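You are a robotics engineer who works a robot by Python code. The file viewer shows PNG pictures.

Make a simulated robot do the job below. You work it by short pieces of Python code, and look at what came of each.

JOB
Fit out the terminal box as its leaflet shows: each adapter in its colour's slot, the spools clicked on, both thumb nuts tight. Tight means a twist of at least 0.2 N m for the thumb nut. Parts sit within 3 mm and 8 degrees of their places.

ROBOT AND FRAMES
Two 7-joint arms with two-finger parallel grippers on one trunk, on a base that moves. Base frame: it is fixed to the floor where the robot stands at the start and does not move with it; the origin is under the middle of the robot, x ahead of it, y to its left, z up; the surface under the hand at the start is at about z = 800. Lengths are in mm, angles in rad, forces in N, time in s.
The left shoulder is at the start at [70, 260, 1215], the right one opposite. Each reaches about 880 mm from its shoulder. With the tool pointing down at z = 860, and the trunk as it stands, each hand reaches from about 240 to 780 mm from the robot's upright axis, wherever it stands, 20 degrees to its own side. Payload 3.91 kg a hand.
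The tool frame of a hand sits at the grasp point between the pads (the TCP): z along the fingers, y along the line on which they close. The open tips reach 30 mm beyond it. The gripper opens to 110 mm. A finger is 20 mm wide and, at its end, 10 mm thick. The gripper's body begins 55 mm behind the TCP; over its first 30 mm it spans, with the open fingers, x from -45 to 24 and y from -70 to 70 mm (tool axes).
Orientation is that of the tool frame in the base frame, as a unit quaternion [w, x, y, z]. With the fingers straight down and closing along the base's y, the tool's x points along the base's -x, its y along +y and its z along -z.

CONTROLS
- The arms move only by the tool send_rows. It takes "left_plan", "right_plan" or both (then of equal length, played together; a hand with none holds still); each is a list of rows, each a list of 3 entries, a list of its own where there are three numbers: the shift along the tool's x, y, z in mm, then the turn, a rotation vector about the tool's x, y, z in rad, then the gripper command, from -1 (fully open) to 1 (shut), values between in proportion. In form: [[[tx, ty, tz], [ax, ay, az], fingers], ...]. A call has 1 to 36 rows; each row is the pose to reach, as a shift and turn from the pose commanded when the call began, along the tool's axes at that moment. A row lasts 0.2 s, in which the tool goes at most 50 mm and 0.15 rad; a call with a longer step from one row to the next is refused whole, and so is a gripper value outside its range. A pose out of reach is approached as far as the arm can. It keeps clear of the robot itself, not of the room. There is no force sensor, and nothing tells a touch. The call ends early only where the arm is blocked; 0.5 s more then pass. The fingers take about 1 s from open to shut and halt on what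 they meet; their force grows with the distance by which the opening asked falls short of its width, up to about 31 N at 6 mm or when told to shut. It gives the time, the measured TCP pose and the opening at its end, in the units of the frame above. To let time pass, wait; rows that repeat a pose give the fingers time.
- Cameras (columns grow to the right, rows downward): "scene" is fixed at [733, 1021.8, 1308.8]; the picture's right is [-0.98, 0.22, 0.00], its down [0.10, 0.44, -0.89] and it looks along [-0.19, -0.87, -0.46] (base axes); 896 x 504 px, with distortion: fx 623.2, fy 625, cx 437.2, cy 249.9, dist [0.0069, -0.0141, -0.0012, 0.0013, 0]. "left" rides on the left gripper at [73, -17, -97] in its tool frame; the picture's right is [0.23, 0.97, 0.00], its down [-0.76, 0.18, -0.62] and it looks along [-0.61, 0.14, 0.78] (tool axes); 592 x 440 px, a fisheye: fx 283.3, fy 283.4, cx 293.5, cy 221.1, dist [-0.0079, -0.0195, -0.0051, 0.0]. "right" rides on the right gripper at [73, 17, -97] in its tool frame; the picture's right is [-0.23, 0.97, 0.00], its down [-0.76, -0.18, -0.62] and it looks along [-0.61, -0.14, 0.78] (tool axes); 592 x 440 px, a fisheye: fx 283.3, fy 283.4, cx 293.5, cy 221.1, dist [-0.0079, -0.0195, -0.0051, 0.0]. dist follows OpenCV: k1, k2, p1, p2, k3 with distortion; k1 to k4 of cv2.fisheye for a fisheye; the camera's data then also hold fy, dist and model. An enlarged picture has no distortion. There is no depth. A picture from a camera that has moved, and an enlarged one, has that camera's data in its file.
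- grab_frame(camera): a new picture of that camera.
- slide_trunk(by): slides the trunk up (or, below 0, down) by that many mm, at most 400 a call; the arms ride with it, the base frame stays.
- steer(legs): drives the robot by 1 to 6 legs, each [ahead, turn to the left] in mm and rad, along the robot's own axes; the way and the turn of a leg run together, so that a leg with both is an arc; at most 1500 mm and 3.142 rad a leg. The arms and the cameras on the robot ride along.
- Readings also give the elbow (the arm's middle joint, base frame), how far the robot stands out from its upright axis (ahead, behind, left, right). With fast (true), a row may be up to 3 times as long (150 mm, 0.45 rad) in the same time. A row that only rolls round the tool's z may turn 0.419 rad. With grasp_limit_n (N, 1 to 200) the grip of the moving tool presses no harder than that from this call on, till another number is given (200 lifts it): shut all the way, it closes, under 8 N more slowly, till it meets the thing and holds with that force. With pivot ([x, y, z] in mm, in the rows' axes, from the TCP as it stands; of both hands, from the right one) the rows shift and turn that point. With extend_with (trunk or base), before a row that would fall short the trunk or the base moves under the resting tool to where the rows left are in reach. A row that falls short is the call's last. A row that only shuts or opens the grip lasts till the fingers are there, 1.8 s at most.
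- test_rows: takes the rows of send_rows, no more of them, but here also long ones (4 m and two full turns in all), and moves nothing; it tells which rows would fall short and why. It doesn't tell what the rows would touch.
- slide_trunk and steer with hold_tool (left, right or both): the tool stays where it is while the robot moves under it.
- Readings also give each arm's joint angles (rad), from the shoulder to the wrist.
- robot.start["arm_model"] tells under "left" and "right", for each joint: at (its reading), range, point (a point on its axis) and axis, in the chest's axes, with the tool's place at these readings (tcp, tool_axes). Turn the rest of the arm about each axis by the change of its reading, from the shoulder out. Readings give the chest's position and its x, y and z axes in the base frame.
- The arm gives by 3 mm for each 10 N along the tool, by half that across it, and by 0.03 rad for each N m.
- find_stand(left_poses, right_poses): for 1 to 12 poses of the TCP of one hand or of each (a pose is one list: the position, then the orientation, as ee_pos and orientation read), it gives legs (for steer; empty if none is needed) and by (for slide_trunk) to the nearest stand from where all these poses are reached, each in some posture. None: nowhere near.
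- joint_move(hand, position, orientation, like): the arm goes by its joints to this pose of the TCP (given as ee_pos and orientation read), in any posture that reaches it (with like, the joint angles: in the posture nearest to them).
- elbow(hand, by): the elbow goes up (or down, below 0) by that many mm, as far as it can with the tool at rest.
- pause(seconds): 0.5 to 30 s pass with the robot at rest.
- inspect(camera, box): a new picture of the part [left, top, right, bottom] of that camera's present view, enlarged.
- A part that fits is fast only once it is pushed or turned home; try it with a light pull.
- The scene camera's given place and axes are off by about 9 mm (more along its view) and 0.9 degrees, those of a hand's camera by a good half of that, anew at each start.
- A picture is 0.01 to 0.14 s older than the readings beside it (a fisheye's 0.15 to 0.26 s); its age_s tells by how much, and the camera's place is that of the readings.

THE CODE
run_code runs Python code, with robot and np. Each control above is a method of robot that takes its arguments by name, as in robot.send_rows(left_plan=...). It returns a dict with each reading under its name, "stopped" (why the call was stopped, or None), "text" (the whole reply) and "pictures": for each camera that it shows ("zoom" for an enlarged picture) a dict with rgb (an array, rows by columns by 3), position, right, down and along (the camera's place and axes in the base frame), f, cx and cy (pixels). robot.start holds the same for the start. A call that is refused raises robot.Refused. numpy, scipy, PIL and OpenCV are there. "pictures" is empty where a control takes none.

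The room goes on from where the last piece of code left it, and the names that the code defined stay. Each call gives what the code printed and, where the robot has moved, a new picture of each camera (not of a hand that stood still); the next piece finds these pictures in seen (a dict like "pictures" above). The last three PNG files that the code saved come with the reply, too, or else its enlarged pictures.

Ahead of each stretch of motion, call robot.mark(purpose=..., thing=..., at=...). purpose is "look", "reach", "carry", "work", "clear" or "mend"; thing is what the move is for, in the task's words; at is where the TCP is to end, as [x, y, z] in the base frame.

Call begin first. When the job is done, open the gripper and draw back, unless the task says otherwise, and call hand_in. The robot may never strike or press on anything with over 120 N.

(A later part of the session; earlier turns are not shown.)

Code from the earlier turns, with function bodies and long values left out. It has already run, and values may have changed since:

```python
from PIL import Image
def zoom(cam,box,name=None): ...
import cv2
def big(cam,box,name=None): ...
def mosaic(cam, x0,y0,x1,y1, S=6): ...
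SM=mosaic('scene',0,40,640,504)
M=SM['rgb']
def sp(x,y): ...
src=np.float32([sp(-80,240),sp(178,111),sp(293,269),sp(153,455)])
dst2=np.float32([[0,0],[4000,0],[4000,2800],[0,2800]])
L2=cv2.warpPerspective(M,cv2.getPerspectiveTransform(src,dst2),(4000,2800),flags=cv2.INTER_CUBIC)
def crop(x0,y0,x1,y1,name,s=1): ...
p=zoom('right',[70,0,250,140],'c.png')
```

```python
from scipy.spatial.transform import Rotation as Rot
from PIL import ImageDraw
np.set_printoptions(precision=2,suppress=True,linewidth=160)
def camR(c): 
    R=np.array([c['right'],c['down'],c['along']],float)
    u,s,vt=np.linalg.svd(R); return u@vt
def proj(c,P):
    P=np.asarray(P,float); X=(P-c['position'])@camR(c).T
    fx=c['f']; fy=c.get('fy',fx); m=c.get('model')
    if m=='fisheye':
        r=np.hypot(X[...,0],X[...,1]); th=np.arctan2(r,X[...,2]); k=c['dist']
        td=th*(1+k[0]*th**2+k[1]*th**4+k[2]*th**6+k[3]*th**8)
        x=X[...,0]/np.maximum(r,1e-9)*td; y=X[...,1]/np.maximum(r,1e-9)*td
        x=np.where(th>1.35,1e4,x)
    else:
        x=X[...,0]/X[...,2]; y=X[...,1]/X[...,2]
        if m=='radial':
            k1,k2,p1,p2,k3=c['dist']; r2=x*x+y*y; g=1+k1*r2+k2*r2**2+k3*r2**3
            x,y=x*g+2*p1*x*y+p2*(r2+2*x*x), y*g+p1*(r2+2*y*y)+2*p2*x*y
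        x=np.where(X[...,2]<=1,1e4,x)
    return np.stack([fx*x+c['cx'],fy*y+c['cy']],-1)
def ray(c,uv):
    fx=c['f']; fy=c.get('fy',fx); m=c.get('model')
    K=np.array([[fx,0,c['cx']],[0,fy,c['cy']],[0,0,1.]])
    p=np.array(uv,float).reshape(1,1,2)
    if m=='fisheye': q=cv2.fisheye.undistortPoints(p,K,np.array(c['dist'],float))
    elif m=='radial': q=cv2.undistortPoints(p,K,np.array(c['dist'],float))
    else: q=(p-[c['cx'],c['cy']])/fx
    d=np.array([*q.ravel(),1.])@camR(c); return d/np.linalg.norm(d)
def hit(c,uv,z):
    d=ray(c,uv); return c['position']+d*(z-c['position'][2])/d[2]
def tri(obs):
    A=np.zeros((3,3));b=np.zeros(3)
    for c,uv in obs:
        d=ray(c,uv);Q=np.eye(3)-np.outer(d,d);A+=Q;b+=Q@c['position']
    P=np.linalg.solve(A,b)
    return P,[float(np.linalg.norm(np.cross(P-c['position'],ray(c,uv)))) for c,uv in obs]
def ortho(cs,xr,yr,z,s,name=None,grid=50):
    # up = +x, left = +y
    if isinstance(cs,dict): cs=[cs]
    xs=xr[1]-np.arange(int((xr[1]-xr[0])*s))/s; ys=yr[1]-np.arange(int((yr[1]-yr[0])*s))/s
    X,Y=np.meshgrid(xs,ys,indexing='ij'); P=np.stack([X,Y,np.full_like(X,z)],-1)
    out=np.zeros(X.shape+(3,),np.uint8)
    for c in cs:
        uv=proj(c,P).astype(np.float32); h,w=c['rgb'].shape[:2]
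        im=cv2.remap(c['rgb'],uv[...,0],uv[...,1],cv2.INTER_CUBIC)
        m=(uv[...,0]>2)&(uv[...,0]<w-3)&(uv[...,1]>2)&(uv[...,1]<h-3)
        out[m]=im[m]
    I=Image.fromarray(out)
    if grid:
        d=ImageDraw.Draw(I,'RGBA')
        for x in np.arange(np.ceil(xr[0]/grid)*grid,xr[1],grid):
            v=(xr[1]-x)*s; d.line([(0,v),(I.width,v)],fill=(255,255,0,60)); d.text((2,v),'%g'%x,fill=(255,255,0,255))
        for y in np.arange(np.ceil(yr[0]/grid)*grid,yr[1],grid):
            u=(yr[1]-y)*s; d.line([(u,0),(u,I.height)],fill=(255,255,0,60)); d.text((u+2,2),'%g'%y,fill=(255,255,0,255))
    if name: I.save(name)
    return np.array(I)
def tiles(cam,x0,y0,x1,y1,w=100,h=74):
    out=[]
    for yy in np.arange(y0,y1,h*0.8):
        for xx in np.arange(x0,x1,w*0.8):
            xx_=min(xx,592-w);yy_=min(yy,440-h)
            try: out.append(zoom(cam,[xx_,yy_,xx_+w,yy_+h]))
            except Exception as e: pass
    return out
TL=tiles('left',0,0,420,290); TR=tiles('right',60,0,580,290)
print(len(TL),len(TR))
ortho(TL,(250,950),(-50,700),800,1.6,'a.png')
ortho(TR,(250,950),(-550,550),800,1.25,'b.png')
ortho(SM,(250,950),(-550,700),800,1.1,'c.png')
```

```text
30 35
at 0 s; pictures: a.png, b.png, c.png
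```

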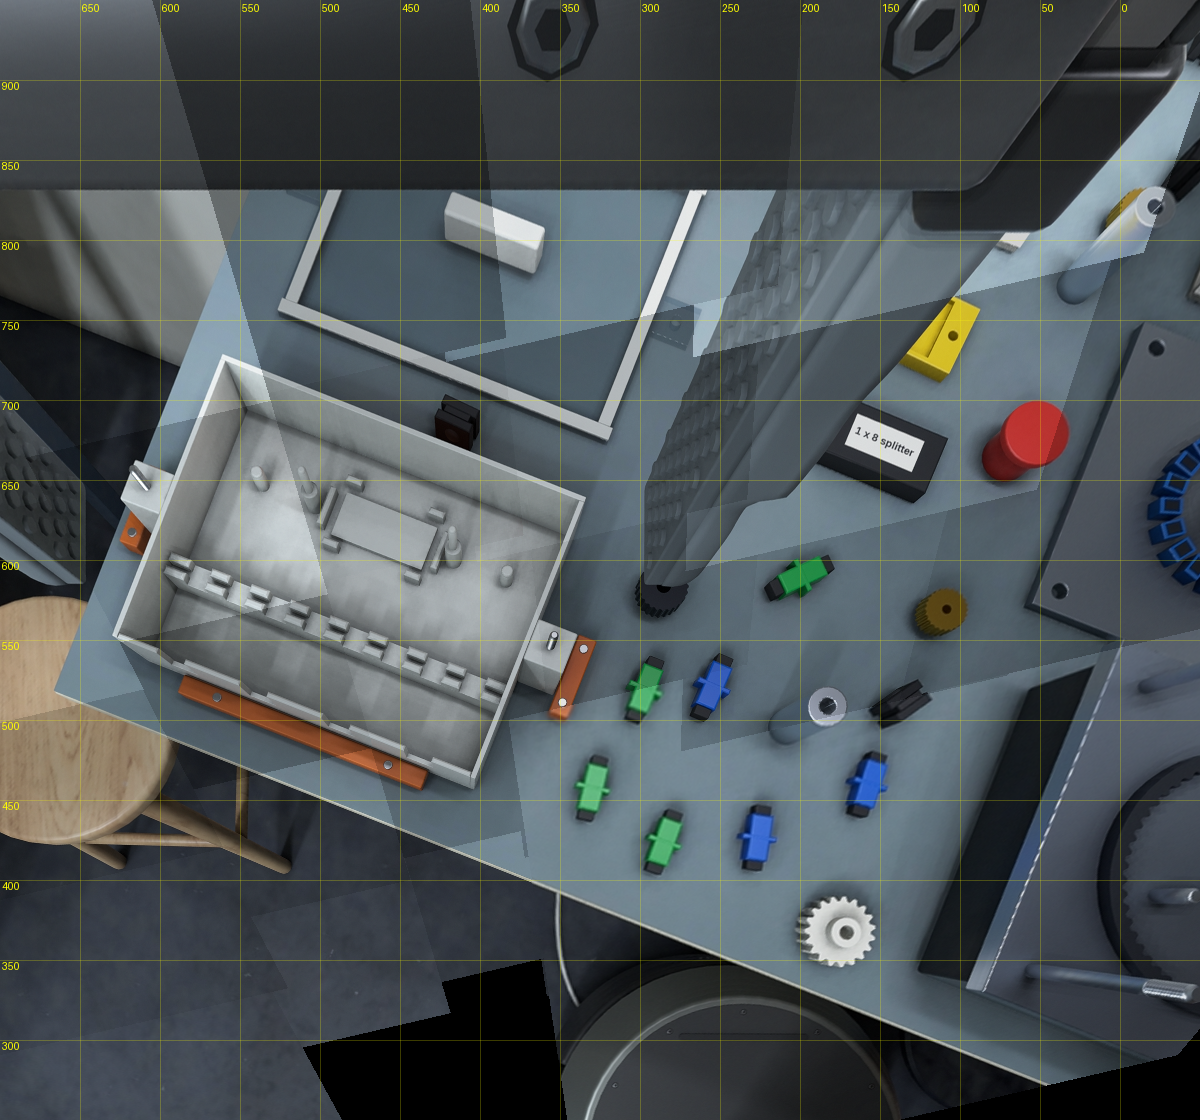

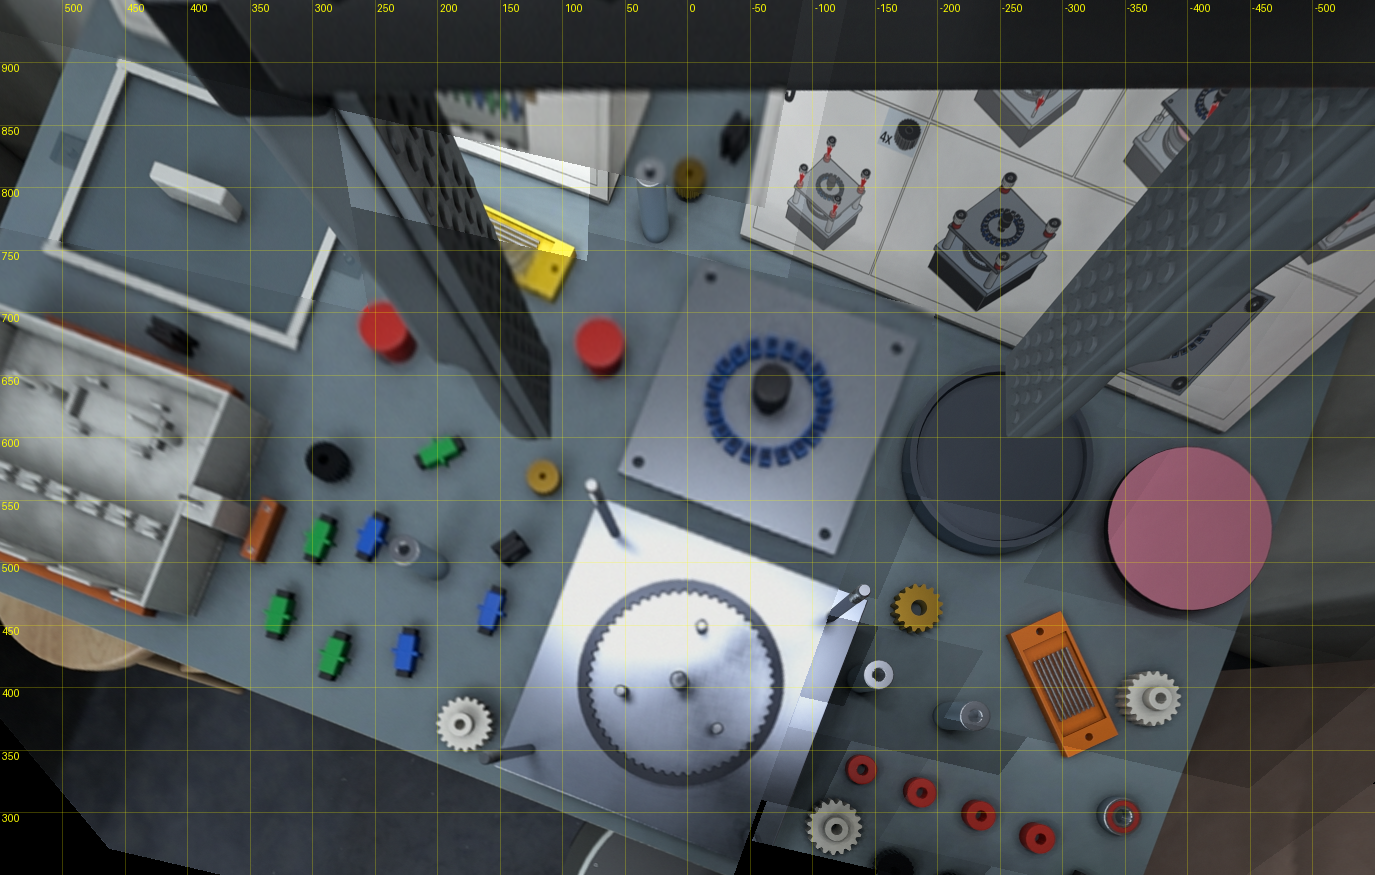

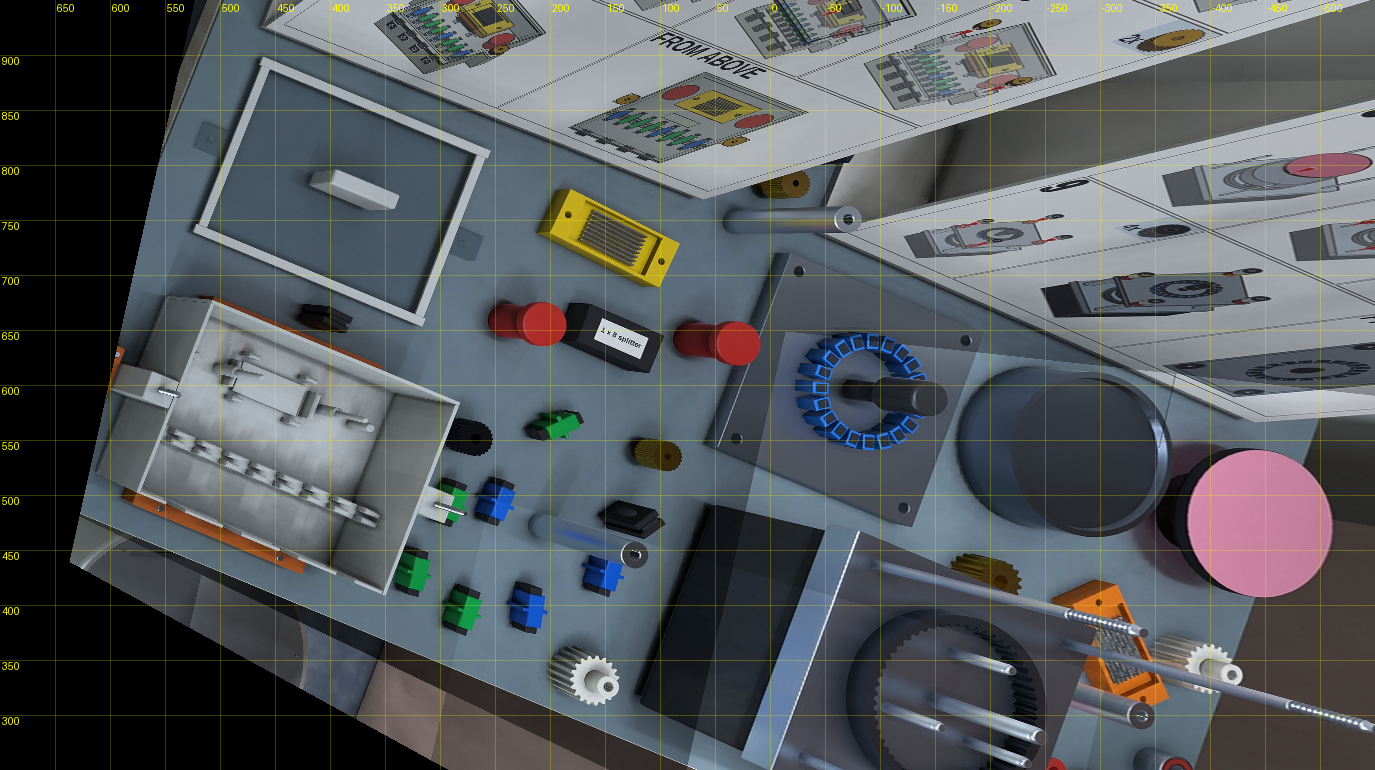

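```python
ortho(TR,(80,600),(-520,200),800,1.8,'a.png')
p=zoom('right',[300,215,400,285],'b.png')
crop(0,380,200,504,'c.png')
```

```text
at 0 s; pictures: a.png, b.png, c.png
```

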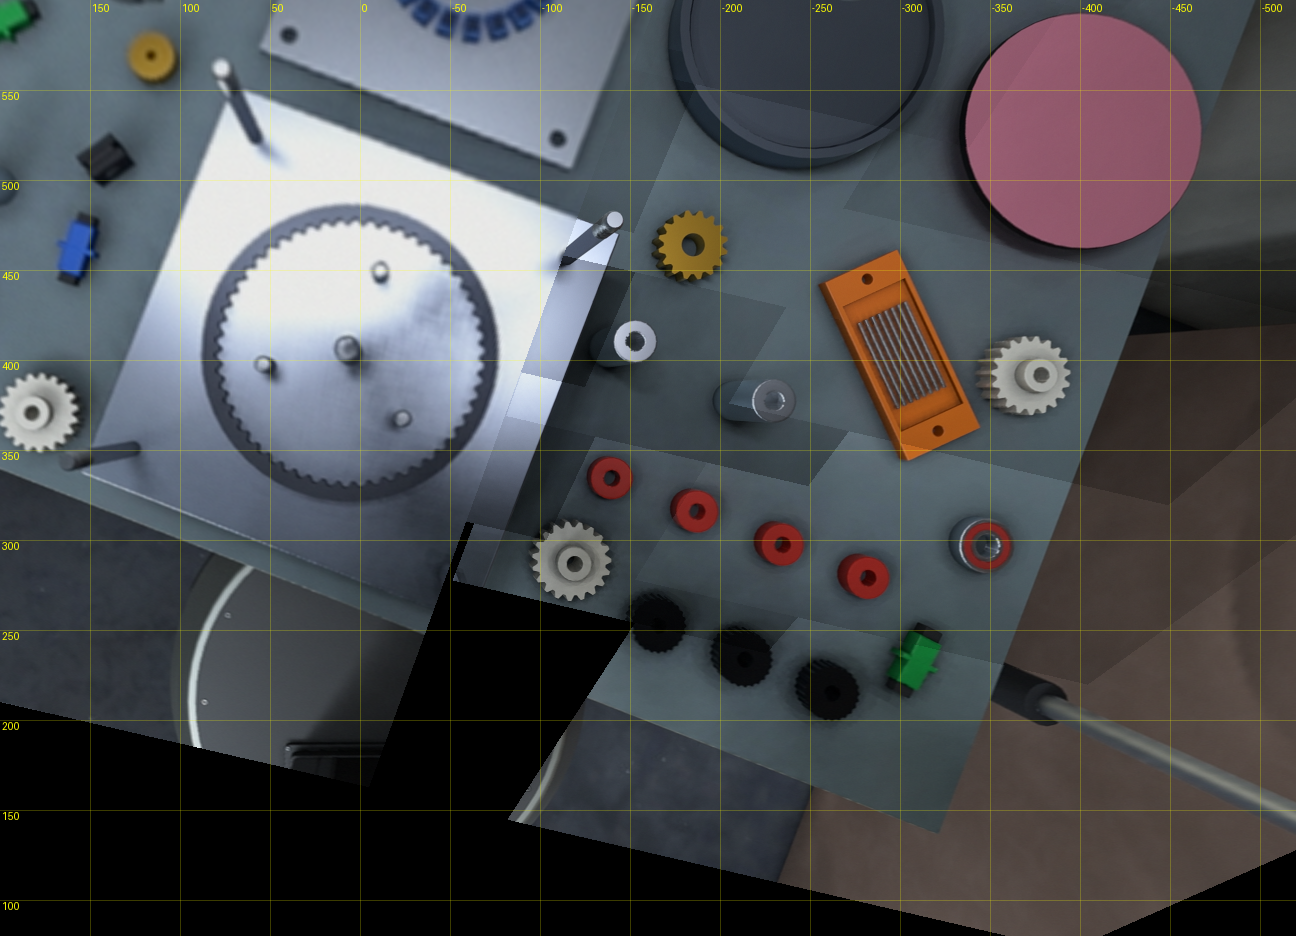

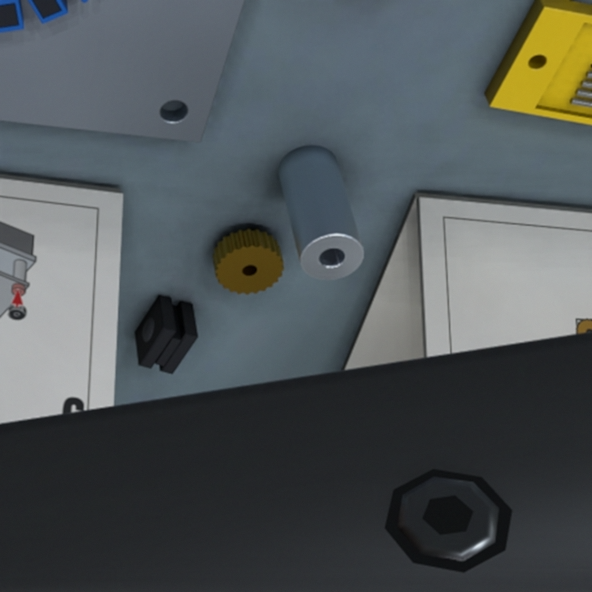

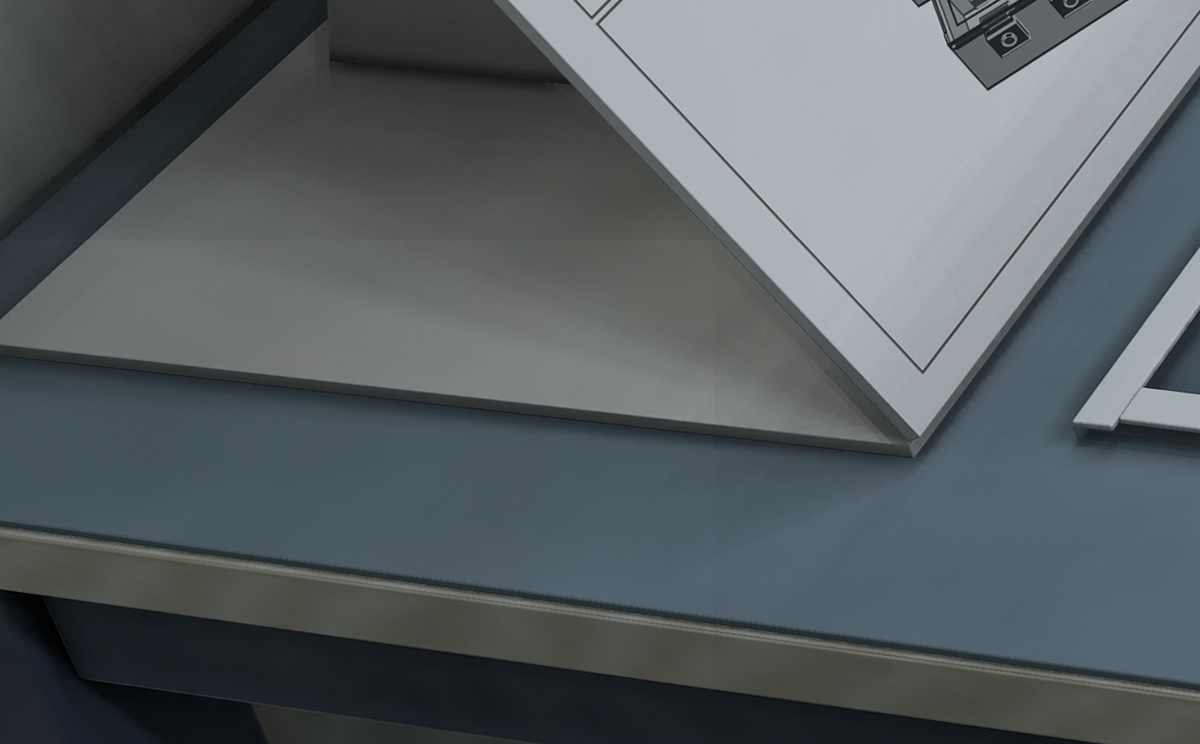

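```python
p=zoom('scene',[560,0,896,200],'a.png')
p=zoom('scene',[540,250,896,504],'b.png')
p=zoom('left',[180,0,480,200],'c.png')
print(robot.start['text'])
```

```text
clock: 0.0
left_ee_pos: [468.3, 426.9, 1107.4]
left_orientation: [0.001, -0.001, 1.0, 0.0]
left_width: 110.1
left_joint angles: [-0.565, 2.375, 0.489, 1.908, -1.103, 0.532, 2.461]
left_elbow: [241.1, 510.1, 1436.4]
right_ee_pos: [456.3, -29.6, 1135.6]
right_orientation: [0.0, 0.001, 1.0, -0.001]
right_width: 110.3
right_joint angles: [2.185, 0.091, -1.777, 1.777, -1.292, 0.569, -3.011]
right_elbow: [386.9, -266.7, 1429.5]
trunk travel left (down, up): [-725.0, 215.0]
robot x, y, heading: [-3.2, -3.3, 0.002]
stands out: [522.0, 284.0, 596.0, 330.0]
chest position: [0.4, 0.8, 1214.0]
chest axes: [[1.0, 0.0, -0.0002], [0.0, 1.0, -0.0002], [0.0002, 0.0002, 1.0]]
at 0 s; pictures: a.png, b.png, c.png
```

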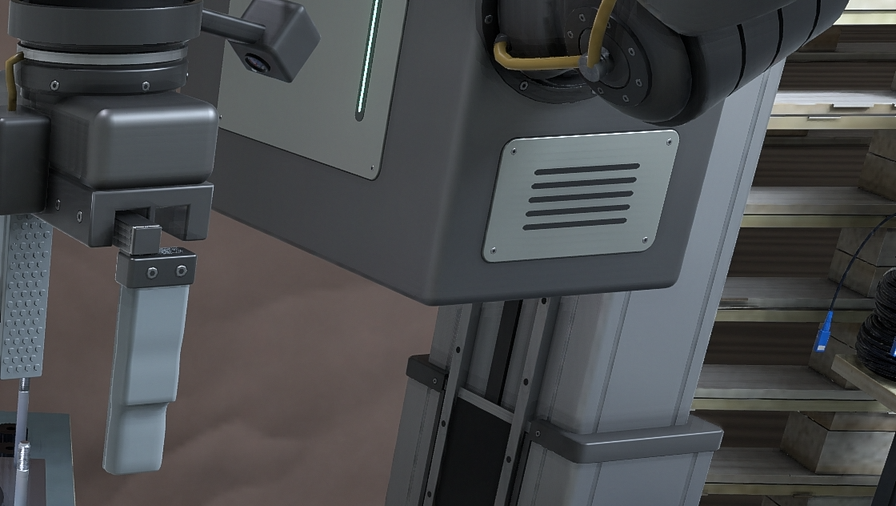

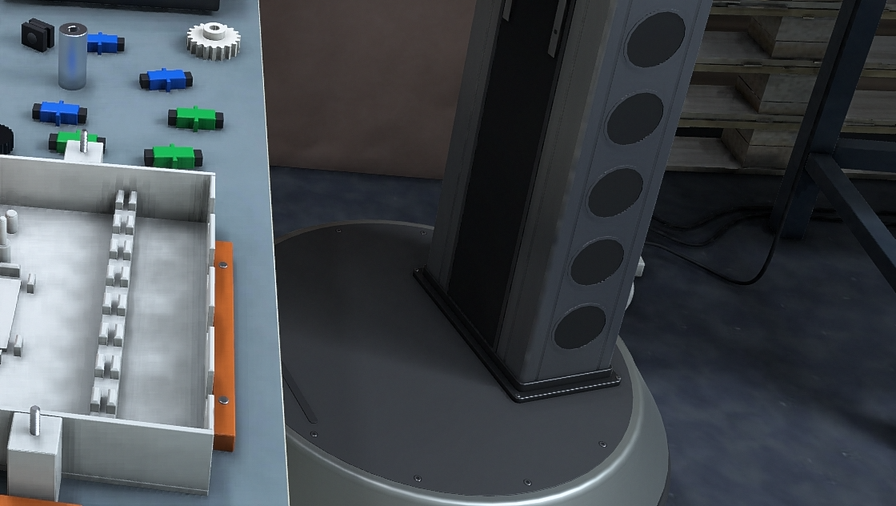

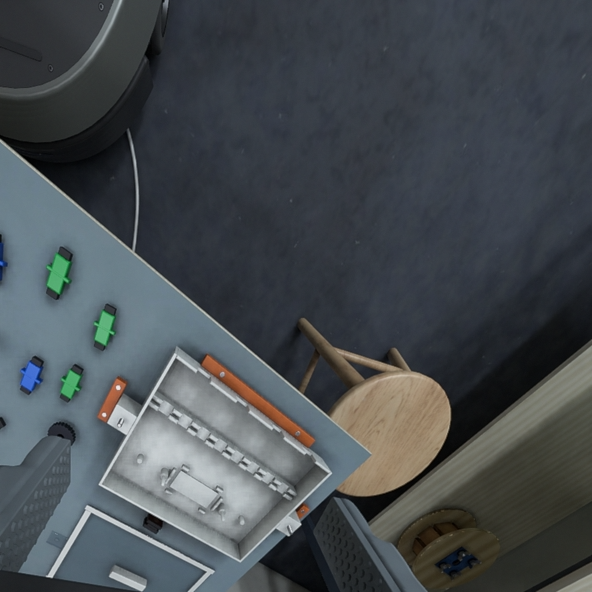

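```python
S0=robot.start['pictures']['scene']; L0=robot.start['pictures']['left']; R0=robot.start['pictures']['right']
def hity(c,uv,y):
    d=ray(c,uv); return c['position']+d*(y-c['position'][1])/d[1]
for y in (150,170,190): print('chest',hity(S0,(718,114),y),hity(S0,(812,108),y))
for y in (100,120): print('col foot',hity(S0,(717,449),y),hity(S0,(760,441),y))
print('left tip', hity(S0,(600,186),482), 'right tip',hity(S0,(486,67),25))
print('stool leg',hit(p,(302,322),0),hit(p,(393,352),0), hit(p,(390,432),450))
print('leaflet1',hit(S0,(153,455),800),hit(S0,(293,269),800))
TH=np.radians(-21.2)
U=np.array([np.cos(TH),np.sin(TH),0]);V=np.array([-np.sin(TH),np.cos(TH),0]);Z=np.array([0,0,1.])
def uv2(u,v,z=0): return U*u+V*v+Z*z
def touv(P): P=np.asarray(P); return np.stack([P@U,P@V,P[...,2]],-1)
for uv,uv2_ in (((153,455),(0,0)),((293,269),(178,111)),((305,238),(208,93))):
    a=hit(S0,uv,800); d=ray(S0,uv2_); t=((a-S0['position'])@V)/(d@V); print(touv(a),touv(S0['position']+t*d))
def quat(R):
    q=Rot.from_matrix(R).as_quat(); return [float(q[3]),float(q[0]),float(q[1]),float(q[2])]
def Rq(q): return Rot.from_quat([q[1],q[2],q[3],q[0]]).as_matrix()
def Rdown(yaw):
    # yaw (rad, base frame): 0 = camera toward -x ; 
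    return Rot.from_euler('z',yaw).as_matrix()@np.diag([-1.,1,-1])
def pose(P,R): return [float(x) for x in P]+quat(R)
Rr=Rdown(TH+np.pi/2); print(Rr)
rp=[pose([232,-307,835],Rr),pose([402,-299,835],Rr),pose([825,-36,835],Rdown(TH)),pose([900,-30,835],Rdown(TH)),pose([570,560,860],Rr),pose([745,155,835],Rr)]
lp=[pose([790,395,840],Rr),pose([640,600,880],Rr),pose([570,560,860],Rr),pose([424,285,835],Rr)]
print(robot.find_stand(left_poses=lp,right_poses=rp)['text'])
```

```text
chest [  74.58  150.   1044.91] [-101.44  150.   1044.56]
chest [  89.68  170.   1050.96] [ -82.3   170.   1050.62]
chest [ 104.79  190.   1057.02] [ -63.15  190.   1056.68]
col foot [-146.29  100.    226.54] [-261.34  100.    226.99]
col foot [-127.21  120.    250.02] [-239.77  120.    250.46]
left tip [ 443.65  482.   1079.3 ] right tip [ 428.23   25.   1110.64]
stool leg [435.17 746.47   0.  ] [ 444.17 1055.99   -0.  ] [568.47 899.89 450.  ]
leaflet1 [926.08 462.27 800.  ] [769.03  66.54 800.  ]
[696.24 765.87 800.  ] [ 718.55  765.87 1261.97]
[692.93 340.14 800.  ] [ 848.08  340.14 1062.62]
[712.89 222.41 800.  ] [ 858.26  222.41 1062.76]
[[-0.36 -0.93  0.  ]
 [-0.93  0.36  0.  ]
 [ 0.    0.   -1.  ]]
legs: None
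by: None
at 0 s; pictures: scene
```

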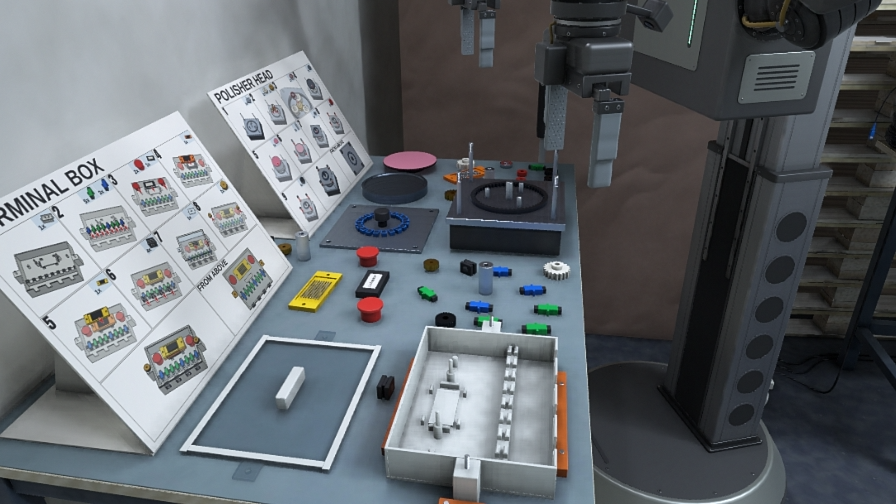

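```python
from scipy.optimize import least_squares
AM=robot.start['arm_model']
def fk(h,q,allpts=False):
    m=AM[h]; R=np.eye(3); t=np.zeros(3); pts=[];axs=[]
    for i in range(7):
        a=np.array(m['axis'][i]);a=a/np.linalg.norm(a);p=np.array(m['point'][i])
        pts.append(R@p+t);axs.append(R@a)
        Ri=Rot.from_rotvec(a*(q[i]-m['at'][i])).as_matrix()
        t=R@(p-Ri@p)+t; R=R@Ri
    P=R@np.array(m['tcp'])+t; Rt=R@np.array(m['tool_axes']).T
    return (P,Rt,np.array(pts),np.array(axs)) if allpts else (P,Rt)
def ik(h,P,R,q0,it=60,w=0.1):
    rg=np.array(AM[h]['range']); q=np.array(q0,float); mid=rg.mean(1); half=(rg[:,1]-rg[:,0])/2
    for k in range(it):
        p,r,pts,axs=fk(h,q,True)
        e=np.r_[(P-p)/300,Rot.from_matrix(R@r.T).as_rotvec()]
        J=np.r_[np.cross(axs,p-pts).T/300,axs.T]
        Ji=J.T@np.linalg.inv(J@J.T+1e-3*np.eye(6))
        x=(q-mid)/half
        g=-x**5*w*3 if k<it-10 else 0*x
        dq=Ji@e+(np.eye(7)-Ji@J)@g
        dq*=min(1,0.4/np.abs(dq).max()) if np.abs(dq).max()>0 else 1
        q=np.clip(q+dq,rg[:,0],rg[:,1])
    p,r=fk(h,q); err=np.linalg.norm(P-p)+300*np.linalg.norm(Rot.from_matrix(R@r.T).as_rotvec())
    return q,err,np.minimum(q-rg[:,0],rg[:,1]-q)
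def tochest(P,R,st):
    x,y,hd,z=st; Rz=Rot.from_euler('z',hd).as_matrix()
    return Rz.T@(np.array(P,float)-[x,y,z]),Rz.T@R
def Rtool(yaw,tilt_about_v=0):
    return Rot.from_rotvec(-V*tilt_about_v).as_matrix()@Rdown(TH+yaw)
print(Rtool(0,0.5)[:,2]@U)
qR=robot.start['right_joint angles'];qL=robot.start['left_joint angles']
H=np.pi/2
RP={'G5':([232,-307,835],Rtool(H)),'or':([402,-299,835],Rtool(0.7)),'gr3':([815,-36,830],Rtool(0,.5)),'gr4':([880,-50,830],Rtool(0,.5)),'s1':([590,575,860],Rtool(H)),'s8':([520,400,860],Rtool(H)),'tray':([620,460,860],Rtool(H)),'yel':([745,155,835],Rtool(H)),'G3':([424,285,835],Rtool(H)),'B3':([460,158,835],Rtool(H)),'lid':([790,395,840],Rtool(H)),'nutL':([635,600,880],Rtool(H)),'nutR':([545,360,880],Rtool(H)),'gro':([530,560,860],Rtool(H))}
def evalstand(u0,v0,hd,z,h='right',PS=RP,q0=None):
    c=uv2(u0,v0); st=(c[0],c[1],TH+hd,z)
    print('stand',u0,v0,hd,z,h)
    for k,(P,R) in PS.items():
        p,r=tochest(P,R,st); 
        q,err,mg=ik(h,p,r,q0 if q0 is not None else (qR if h=='right' else qL))
        print('  %-5s'%k,p.round(0),'err %.0f'%err,q,'margin %.2f'%mg[:6].min())
evalstand(100,450,0,1214)
evalstand(100,450,0,1214,'left')
```

```text
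0.47942553860420295
stand 100 450 0 1214 right
  G5    [ 227. -652. -379.] err 0 [ 0.95  1.76 -1.57  1.82 -0.96 -0.03  0.05] margin 0.51
  or    [ 383. -583. -379.] err 800 [ 2.17  1.03 -2.57  1.51 -0.73  0.65 -3.  ] margin 0.00
  gr3   [ 673. -189. -384.] err 200 [ 1.79  0.07 -2.57  1.43 -0.37 -0.13 -3.  ] margin 0.00
  gr4   [ 739. -178. -384.] err 240 [ 1.7  -0.01 -2.57  1.08 -0.33  0.13 -3.  ] margin 0.00
  s1    [ 242.  299. -354.] err 622 [ 2.34 -0.4  -2.46  1.59  0.14  0.39 -3.  ] margin 0.00
  s8    [ 240.  111. -354.] err 418 [ 2.11 -0.4  -2.3   1.98 -0.38  0.07 -3.  ] margin 0.00
  tray  [ 312.  203. -354.] err 524 [ 2.27 -0.4  -2.57  1.61  0.23  0.44 -3.  ] margin 0.00
  yel   [ 539.  -36. -379.] err 619 [ 2.22 -0.4  -2.57  1.48  0.64  0.86 -3.  ] margin 0.00
  G3    [ 192.  -31. -379.] err 162 [ 1.4  -0.35 -2.03  2.39 -1.41 -0.4  -3.  ] margin 0.05
  B3    [ 272. -136. -379.] err 300 [ 1.36  0.18 -1.92  2.47 -1.47 -0.43 -3.  ] margin 0.00
  lid   [ 494.  204. -374.] err 403 [ 1.23 -0.4  -2.57  0.03  0.86  1.44 -3.  ] margin 0.00
  nutL  [ 275.  339. -334.] err 646 [ 2.35 -0.4  -2.55  1.45  0.26  0.49 -3.  ] margin 0.00
  nutR  [ 278.   83. -334.] err 393 [ 2.21 -0.4  -2.38  2.01 -0.26  0.12 -3.  ] margin 0.00
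  gro   [ 192.  264. -354.] err 580 [ 2.38 -0.4  -2.27  1.73 -0.04  0.3  -3.  ] margin 0.00
stand 100 450 0 1214 left
  G5    [ 227. -652. -379.] err 1577 [-1.13  2.57  0.97  2.51 -1.27 -0.6   3.  ] margin 0.00
  or    [ 383. -583. -379.] err 1114 [-1.15  2.57  1.4   2.1  -1.47 -0.05  3.  ] margin 0.00
  gr3   [ 673. -189. -384.] err 732 [-1.15  2.57  1.28  1.7  -1.44 -0.47  3.  ] margin 0.00
  gr4   [ 739. -178. -384.] err 797 [-1.15  2.57  1.28  1.54 -1.32 -0.5   3.  ] margin 0.00
  s1    [ 242.  299. -354.] err 404 [-1.15  2.57 -0.57  2.51  0.66 -0.98  3.  ] margin 0.00
  s8    [ 240.  111. -354.] err 704 [-1.15  2.57 -0.01  2.51  1.44 -1.79  2.73] margin 0.00
  tray  [ 312.  203. -354.] err 515 [-1.15  2.57 -0.24  2.51  0.16 -0.97  3.  ] margin 0.00
  yel   [ 539.  -36. -379.] err 813 [-1.15  2.57  1.33  1.76 -1.47 -0.06  3.  ] margin 0.00
  G3    [ 192.  -31. -379.] err 916 [-1.15  2.57  0.81  2.51  1.11 -2.01  3.  ] margin 0.00
  B3    [ 272. -136. -379.] err 1036 [-1.15  2.57  0.59  2.51 -0.98 -0.61  3.  ] margin 0.00
  lid   [ 494.  204. -374.] err 651 [-1.15  2.57  1.16  1.87 -1.4  -0.04  3.  ] margin 0.00
  nutL  [ 275.  339. -334.] err 323 [-1.15  2.57 -0.39  2.51  0.35 -0.73  3.  ] margin 0.00
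  nutR  [ 278.   83. -334.] err 767 [-1.15  2.57  0.15  2.51 -0.53 -0.86  3.  ] margin 0.00
  gro   [ 192.  264. -354.] err 612 [-1.15  2.55 -0.19  2.51  1.27 -1.49  2.86] margin 0.00
at 0 s; pictures: none, as the robot has not moved
```

```python
def rodr(a,t):
    K=np.array([[0,-a[2],a[1]],[a[2],0,-a[0]],[-a[1],a[0],0]]); return np.eye(3)+np.sin(t)*K+(1-np.cos(t))*K@K
AMn={h:dict(ax=[np.array(a)/np.linalg.norm(a) for a in AM[h]['axis']],pt=np.array(AM[h]['point']),at=np.array(AM[h]['at']),tcp=np.array(AM[h]['tcp']),R=np.array(AM[h]['tool_axes']).T,rg=np.array(AM[h]['range'])) for h in AM}
def fk(h,q,allpts=False):
    m=AMn[h]; R=np.eye(3); t=np.zeros(3); pts=[];axs=[]
    for i in range(7):
        a=m['ax'][i];p=m['pt'][i]
        pts.append(R@p+t);axs.append(R@a)
        Ri=rodr(a,q[i]-m['at'][i])
        t=R@(p-Ri@p)+t; R=R@Ri
    P=R@m['tcp']+t; Rt=R@m['R']
    return (P,Rt,np.array(pts),np.array(axs)) if allpts else (P,Rt)
def ik(h,P,R,q0,it=50,w=0.1,free7=True):
    rg=AMn[h]['rg'].copy()
    if free7: rg[6]=[-100,100]
    q=np.array(q0,float); mid=rg.mean(1); half=(rg[:,1]-rg[:,0])/2
    for k in range(it):
        p,r,pts,axs=fk(h,q,True)
        e=np.r_[(P-p)/300,cv2.Rodrigues(R@r.T)[0].ravel()]
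        J=np.r_[np.cross(axs,p-pts).T/300,axs.T]
        Ji=J.T@np.linalg.inv(J@J.T+1e-3*np.eye(6))
        x=(q-mid)/half
        g=-x**5*w*3 if k<it-10 else 0*x
        dq=Ji@e+(np.eye(7)-Ji@J)@g
        dq*=min(1,0.4/(np.abs(dq).max()+1e-9))
        q=np.clip(q+dq,rg[:,0],rg[:,1])
    p,r=fk(h,q); err=np.linalg.norm(P-p)+300*np.linalg.norm(cv2.Rodrigues(R@r.T)[0])
    q[6]=(q[6]+np.pi)%(2*np.pi)-np.pi
    return q,err,np.minimum(q-rg[:,0],rg[:,1]-q)
rng=np.random.default_rng(0)
def gik(h,p,r,n=6):
    rg=AMn[h]['rg']; best=None
    for q0 in [[0.9,1.2,-1.2 if h=='right' else -1.2,1.8,-1,0,0],qR,qL]+[rng.uniform(rg[:,0],rg[:,1]) for _ in range(n)]:
        q,err,mg=ik(h,p,r,q0); sc=max(err-1,0)-mg[:6].min()
        if best is None or sc<best[0]: best=(sc,q,err,mg)
    return best[1:]
def evalstand(u0,v0,hd,z,h='right',PS=RP):
    c=uv2(u0,v0); st=(c[0],c[1],TH+hd,z)
    print('stand',u0,v0,hd,z,h)
    for k,(P,R) in PS.items():
        p,r=tochest(P,R,st); 
        q,err,mg=gik(h,p,r,3)
        print('  %-5s'%k,p.round(0),'err %.0f'%err,q,'margin %.2f'%mg[:6].min(),'elbow',fk(h,q,True)[2][3].round(0))
evalstand(100,450,0,1214)
evalstand(100,450,0,1214,'left')
```

```text
stand 100 450 0 1214 right
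  G5    [ 227. -652. -379.] err 0 [ 0.4   1.78 -1.18  1.83 -0.79  0.01  0.1 ] margin 0.68 elbow [  61. -636.   52.]
  or    [ 383. -583. -379.] err 0 [ 1.6   0.25  2.05  1.69  1.09 -0.02  2.09] margin 0.38 elbow [ 430. -382.   -3.]
  gr3   [ 673. -189. -384.] err 0 [ 1.3   0.41 -1.59  1.32 -1.01 -0.58  2.32] margin 0.46 elbow [ 416. -383.  -97.]
  gr4   [ 739. -178. -384.] err 0 [ 1.27  0.25 -1.47  0.9  -0.95 -0.49  2.01] margin 0.52 elbow [ 428. -325. -106.]
  s1    [ 242.  299. -354.] err 374 [ 1.37 -0.4  -1.77  1.18 -1.47 -0.11  2.03] margin 0.00 elbow [398. -85. -75.]
  s8    [ 240.  111. -354.] err 57 [ 1.51 -0.4  -1.87  1.88 -1.33 -0.13  2.36] margin 0.00 elbow [405. -85. -30.]
  tray  [ 312.  203. -354.] err 155 [ 1.47 -0.4  -1.82  1.35 -1.37 -0.04  1.95] margin 0.00 elbow [404. -85. -41.]
  yel   [ 539.  -36. -379.] err 0 [ 1.53  0.01 -1.96  1.32 -1.18  0.06  1.33] margin 0.28 elbow [ 448. -235.  -26.]
  G3    [ 192.  -31. -379.] err 0 [ 1.49 -0.39 -2.1   2.39 -1.27 -0.41  2.73] margin 0.01 elbow [407. -92. -42.]
  B3    [ 272. -136. -379.] err 0 [ 1.54  0.09 -2.17  2.46 -1.19 -0.47  2.28] margin 0.06 elbow [ 448. -268.  -28.]
  lid   [ 494.  204. -374.] err 248 [ 1.5  -0.4  -2.18  0.64 -1.16  0.4   1.42] margin 0.00 elbow [406. -89. -43.]
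  nutL  [ 275.  339. -334.] err 363 [ 0.39 -0.4  -1.17  1.18  0.21 -2.01 -0.47] margin 0.00 elbow [ 210.  -86. -307.]
  nutR  [ 278.   83. -334.] err 0 [ 1.67 -0.39 -1.91  1.96 -1.19 -0.06  2.32] margin 0.01 elbow [408. -90.  22.]
  gro   [ 192.  264. -354.] err 332 [ 1.33 -0.4  -1.78  1.41 -1.47 -0.16  2.24] margin 0.00 elbow [395. -85. -85.]
stand 100 450 0 1214 left
  G5    [ 227. -652. -379.] err 1055 [ 1.47 -0.4  -2.32  0.68 -1.12  0.48 -0.79] margin 0.00 elbow [405.  91. -55.]
  or    [ 383. -583. -379.] err 922 [ 1.21 -0.4  -2.57  0.03 -0.06  1.09 -1.19] margin 0.00 elbow [ 381.   96. -144.]
  gr3   [ 673. -189. -384.] err 300 [ 1.12 -0.4  -0.7   0.09  0.05 -0.97  0.87] margin 0.00 elbow [ 386.   94. -128.]
  gr4   [ 739. -178. -384.] err 196 [ 0.98 -0.33 -0.71  0.51  0.01 -1.18  0.83] margin 0.07 elbow [ 375.  117. -174.]
  s1    [ 242.  299. -354.] err 124 [ 0.25  0.96 -1.22  2.51  1.13 -2.01  1.84] margin 0.00 elbow [ 140.  552. -232.]
  s8    [ 240.  111. -354.] err 23 [ 1.62 -0.12 -2.16  2.51 -1.16 -0.45 -0.59] margin 0.00 elbow [443. 191.   2.]
  tray  [ 312.  203. -354.] err 0 [ 1.62  0.41 -2.13  2.48 -1.19 -0.39 -1.16] margin 0.03 elbow [427. 387.   0.]
  yel   [ 539.  -36. -379.] err 0 [ 1.51 -0.19 -1.95  1.09 -1.21  0.11 -1.84] margin 0.21 elbow [435. 161. -35.]
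  G3    [ 192.  -31. -379.] err 25 [ 1.42 -0.4  -1.98  2.2  -1.36 -0.31 -0.51] margin 0.00 elbow [402.  86. -61.]
  B3    [ 272. -136. -379.] err 60 [ 1.43 -0.4  -1.88  1.68 -1.34 -0.15 -0.98] margin 0.00 elbow [402.  85. -58.]
  lid   [ 494.  204. -374.] err 0 [ 1.56  0.47 -1.97  1.78 -1.18 -0.09 -1.85] margin 0.29 elbow [420. 406. -15.]
  nutL  [ 275.  339. -334.] err 52 [-1.13  2.43  0.33  2.51 -0.68 -0.5  -1.73] margin 0.00 elbow [347. 500.  97.]
  nutR  [ 278.   83. -334.] err 0 [ 1.69 -0.05 -2.06  2.43 -1.15 -0.28 -0.75] margin 0.08 elbow [445. 213.  31.]
  gro   [ 192.  264. -354.] err 142 [-0.15  0.79 -0.87  2.51  0.64 -2.01  2.07] margin 0.00 elbow [  48.  511. -284.]
at 0 s; pictures: none, as the robot has not moved
```

```python
p1=zoom('right',[0,0,200,200],'a.png')
p2=zoom('scene',[400,0,680,220],'b.png')
def showray(c,uv,zs): 
    print(uv,[hit(c,uv,z).round(0) for z in zs])
showray(R0,(78,33),[0,400,800,1000]); showray(R0,(50,39),[0,400,800,1000])
showray(S0,(541,160),[0,400,800]); showray(S0,(541,137),[0,400,800]);showray(S0,(541,86),[0,400,800,1000])
showray(S0,(600,335),[0]); showray(S0,(665,340),[0]); showray(S0,(860,365),[0]);showray(S0,(800,335),[0])
```

```text
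(78, 33) [array([  -86., -1021.,     0.]), array([  66., -695.,  400.]), array([ 218., -368.,  800.]), array([ 294., -205., 1000.])]
(50, 39) [array([ -211., -1253.,     0.]), array([ -18., -851.,  400.]), array([ 174., -450.,  800.]), array([ 270., -249., 1000.])]
(541, 160) [array([ -752., -2562.,     0.]), array([ -298., -1466.,   400.]), array([ 156., -371.,  800.])]
(541, 137) [array([ -933., -3032.,     0.]), array([ -424., -1793.,   400.]), array([  85., -554.,  800.])]
(541, 86) [array([-1523., -4566.,    -0.]), array([ -834., -2859.,   400.]), array([ -144., -1151.,   800.]), array([ 201., -297., 1000.])]
(600, 335) [array([-257., -684.,    0.])]
(665, 340) [array([-470., -604.,    0.])]
(860, 365) [array([-1035.,  -328.,     0.])]
(800, 335) [array([-964., -524.,    0.])]
at 0 s; pictures: a.png, b.png
```

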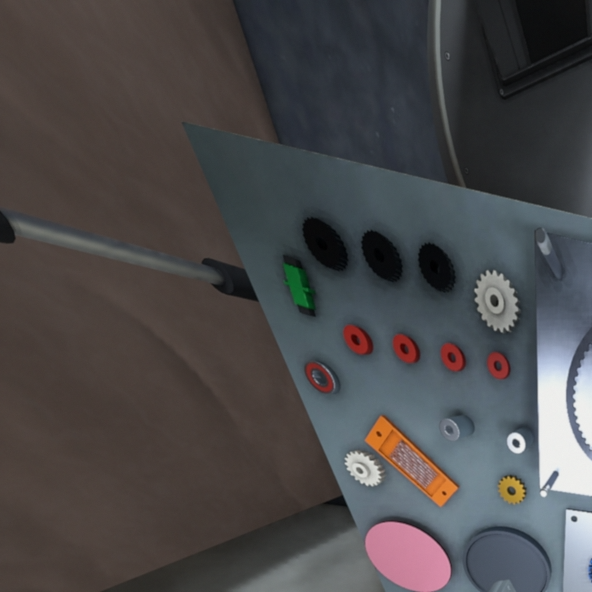

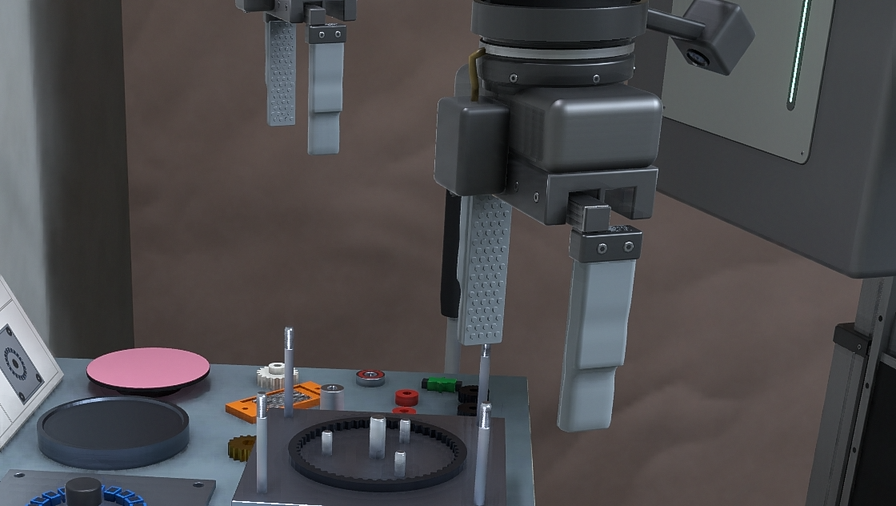

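```python
print(tri([(p1,(8,228)),(p2,(450,318))]))
for z in (830,): 
    ortho(TL,(440,740),(320,650),z,4,'a.png',grid=0)
ortho(TL,(380,640),(100,370),810,4.5,'b.png',grid=10)
```

```text
(array([ 120.6 , -530.33,  803.96]), [23.2749480047696, 23.274948004769684])
at 0 s; pictures: a.png, b.png
```

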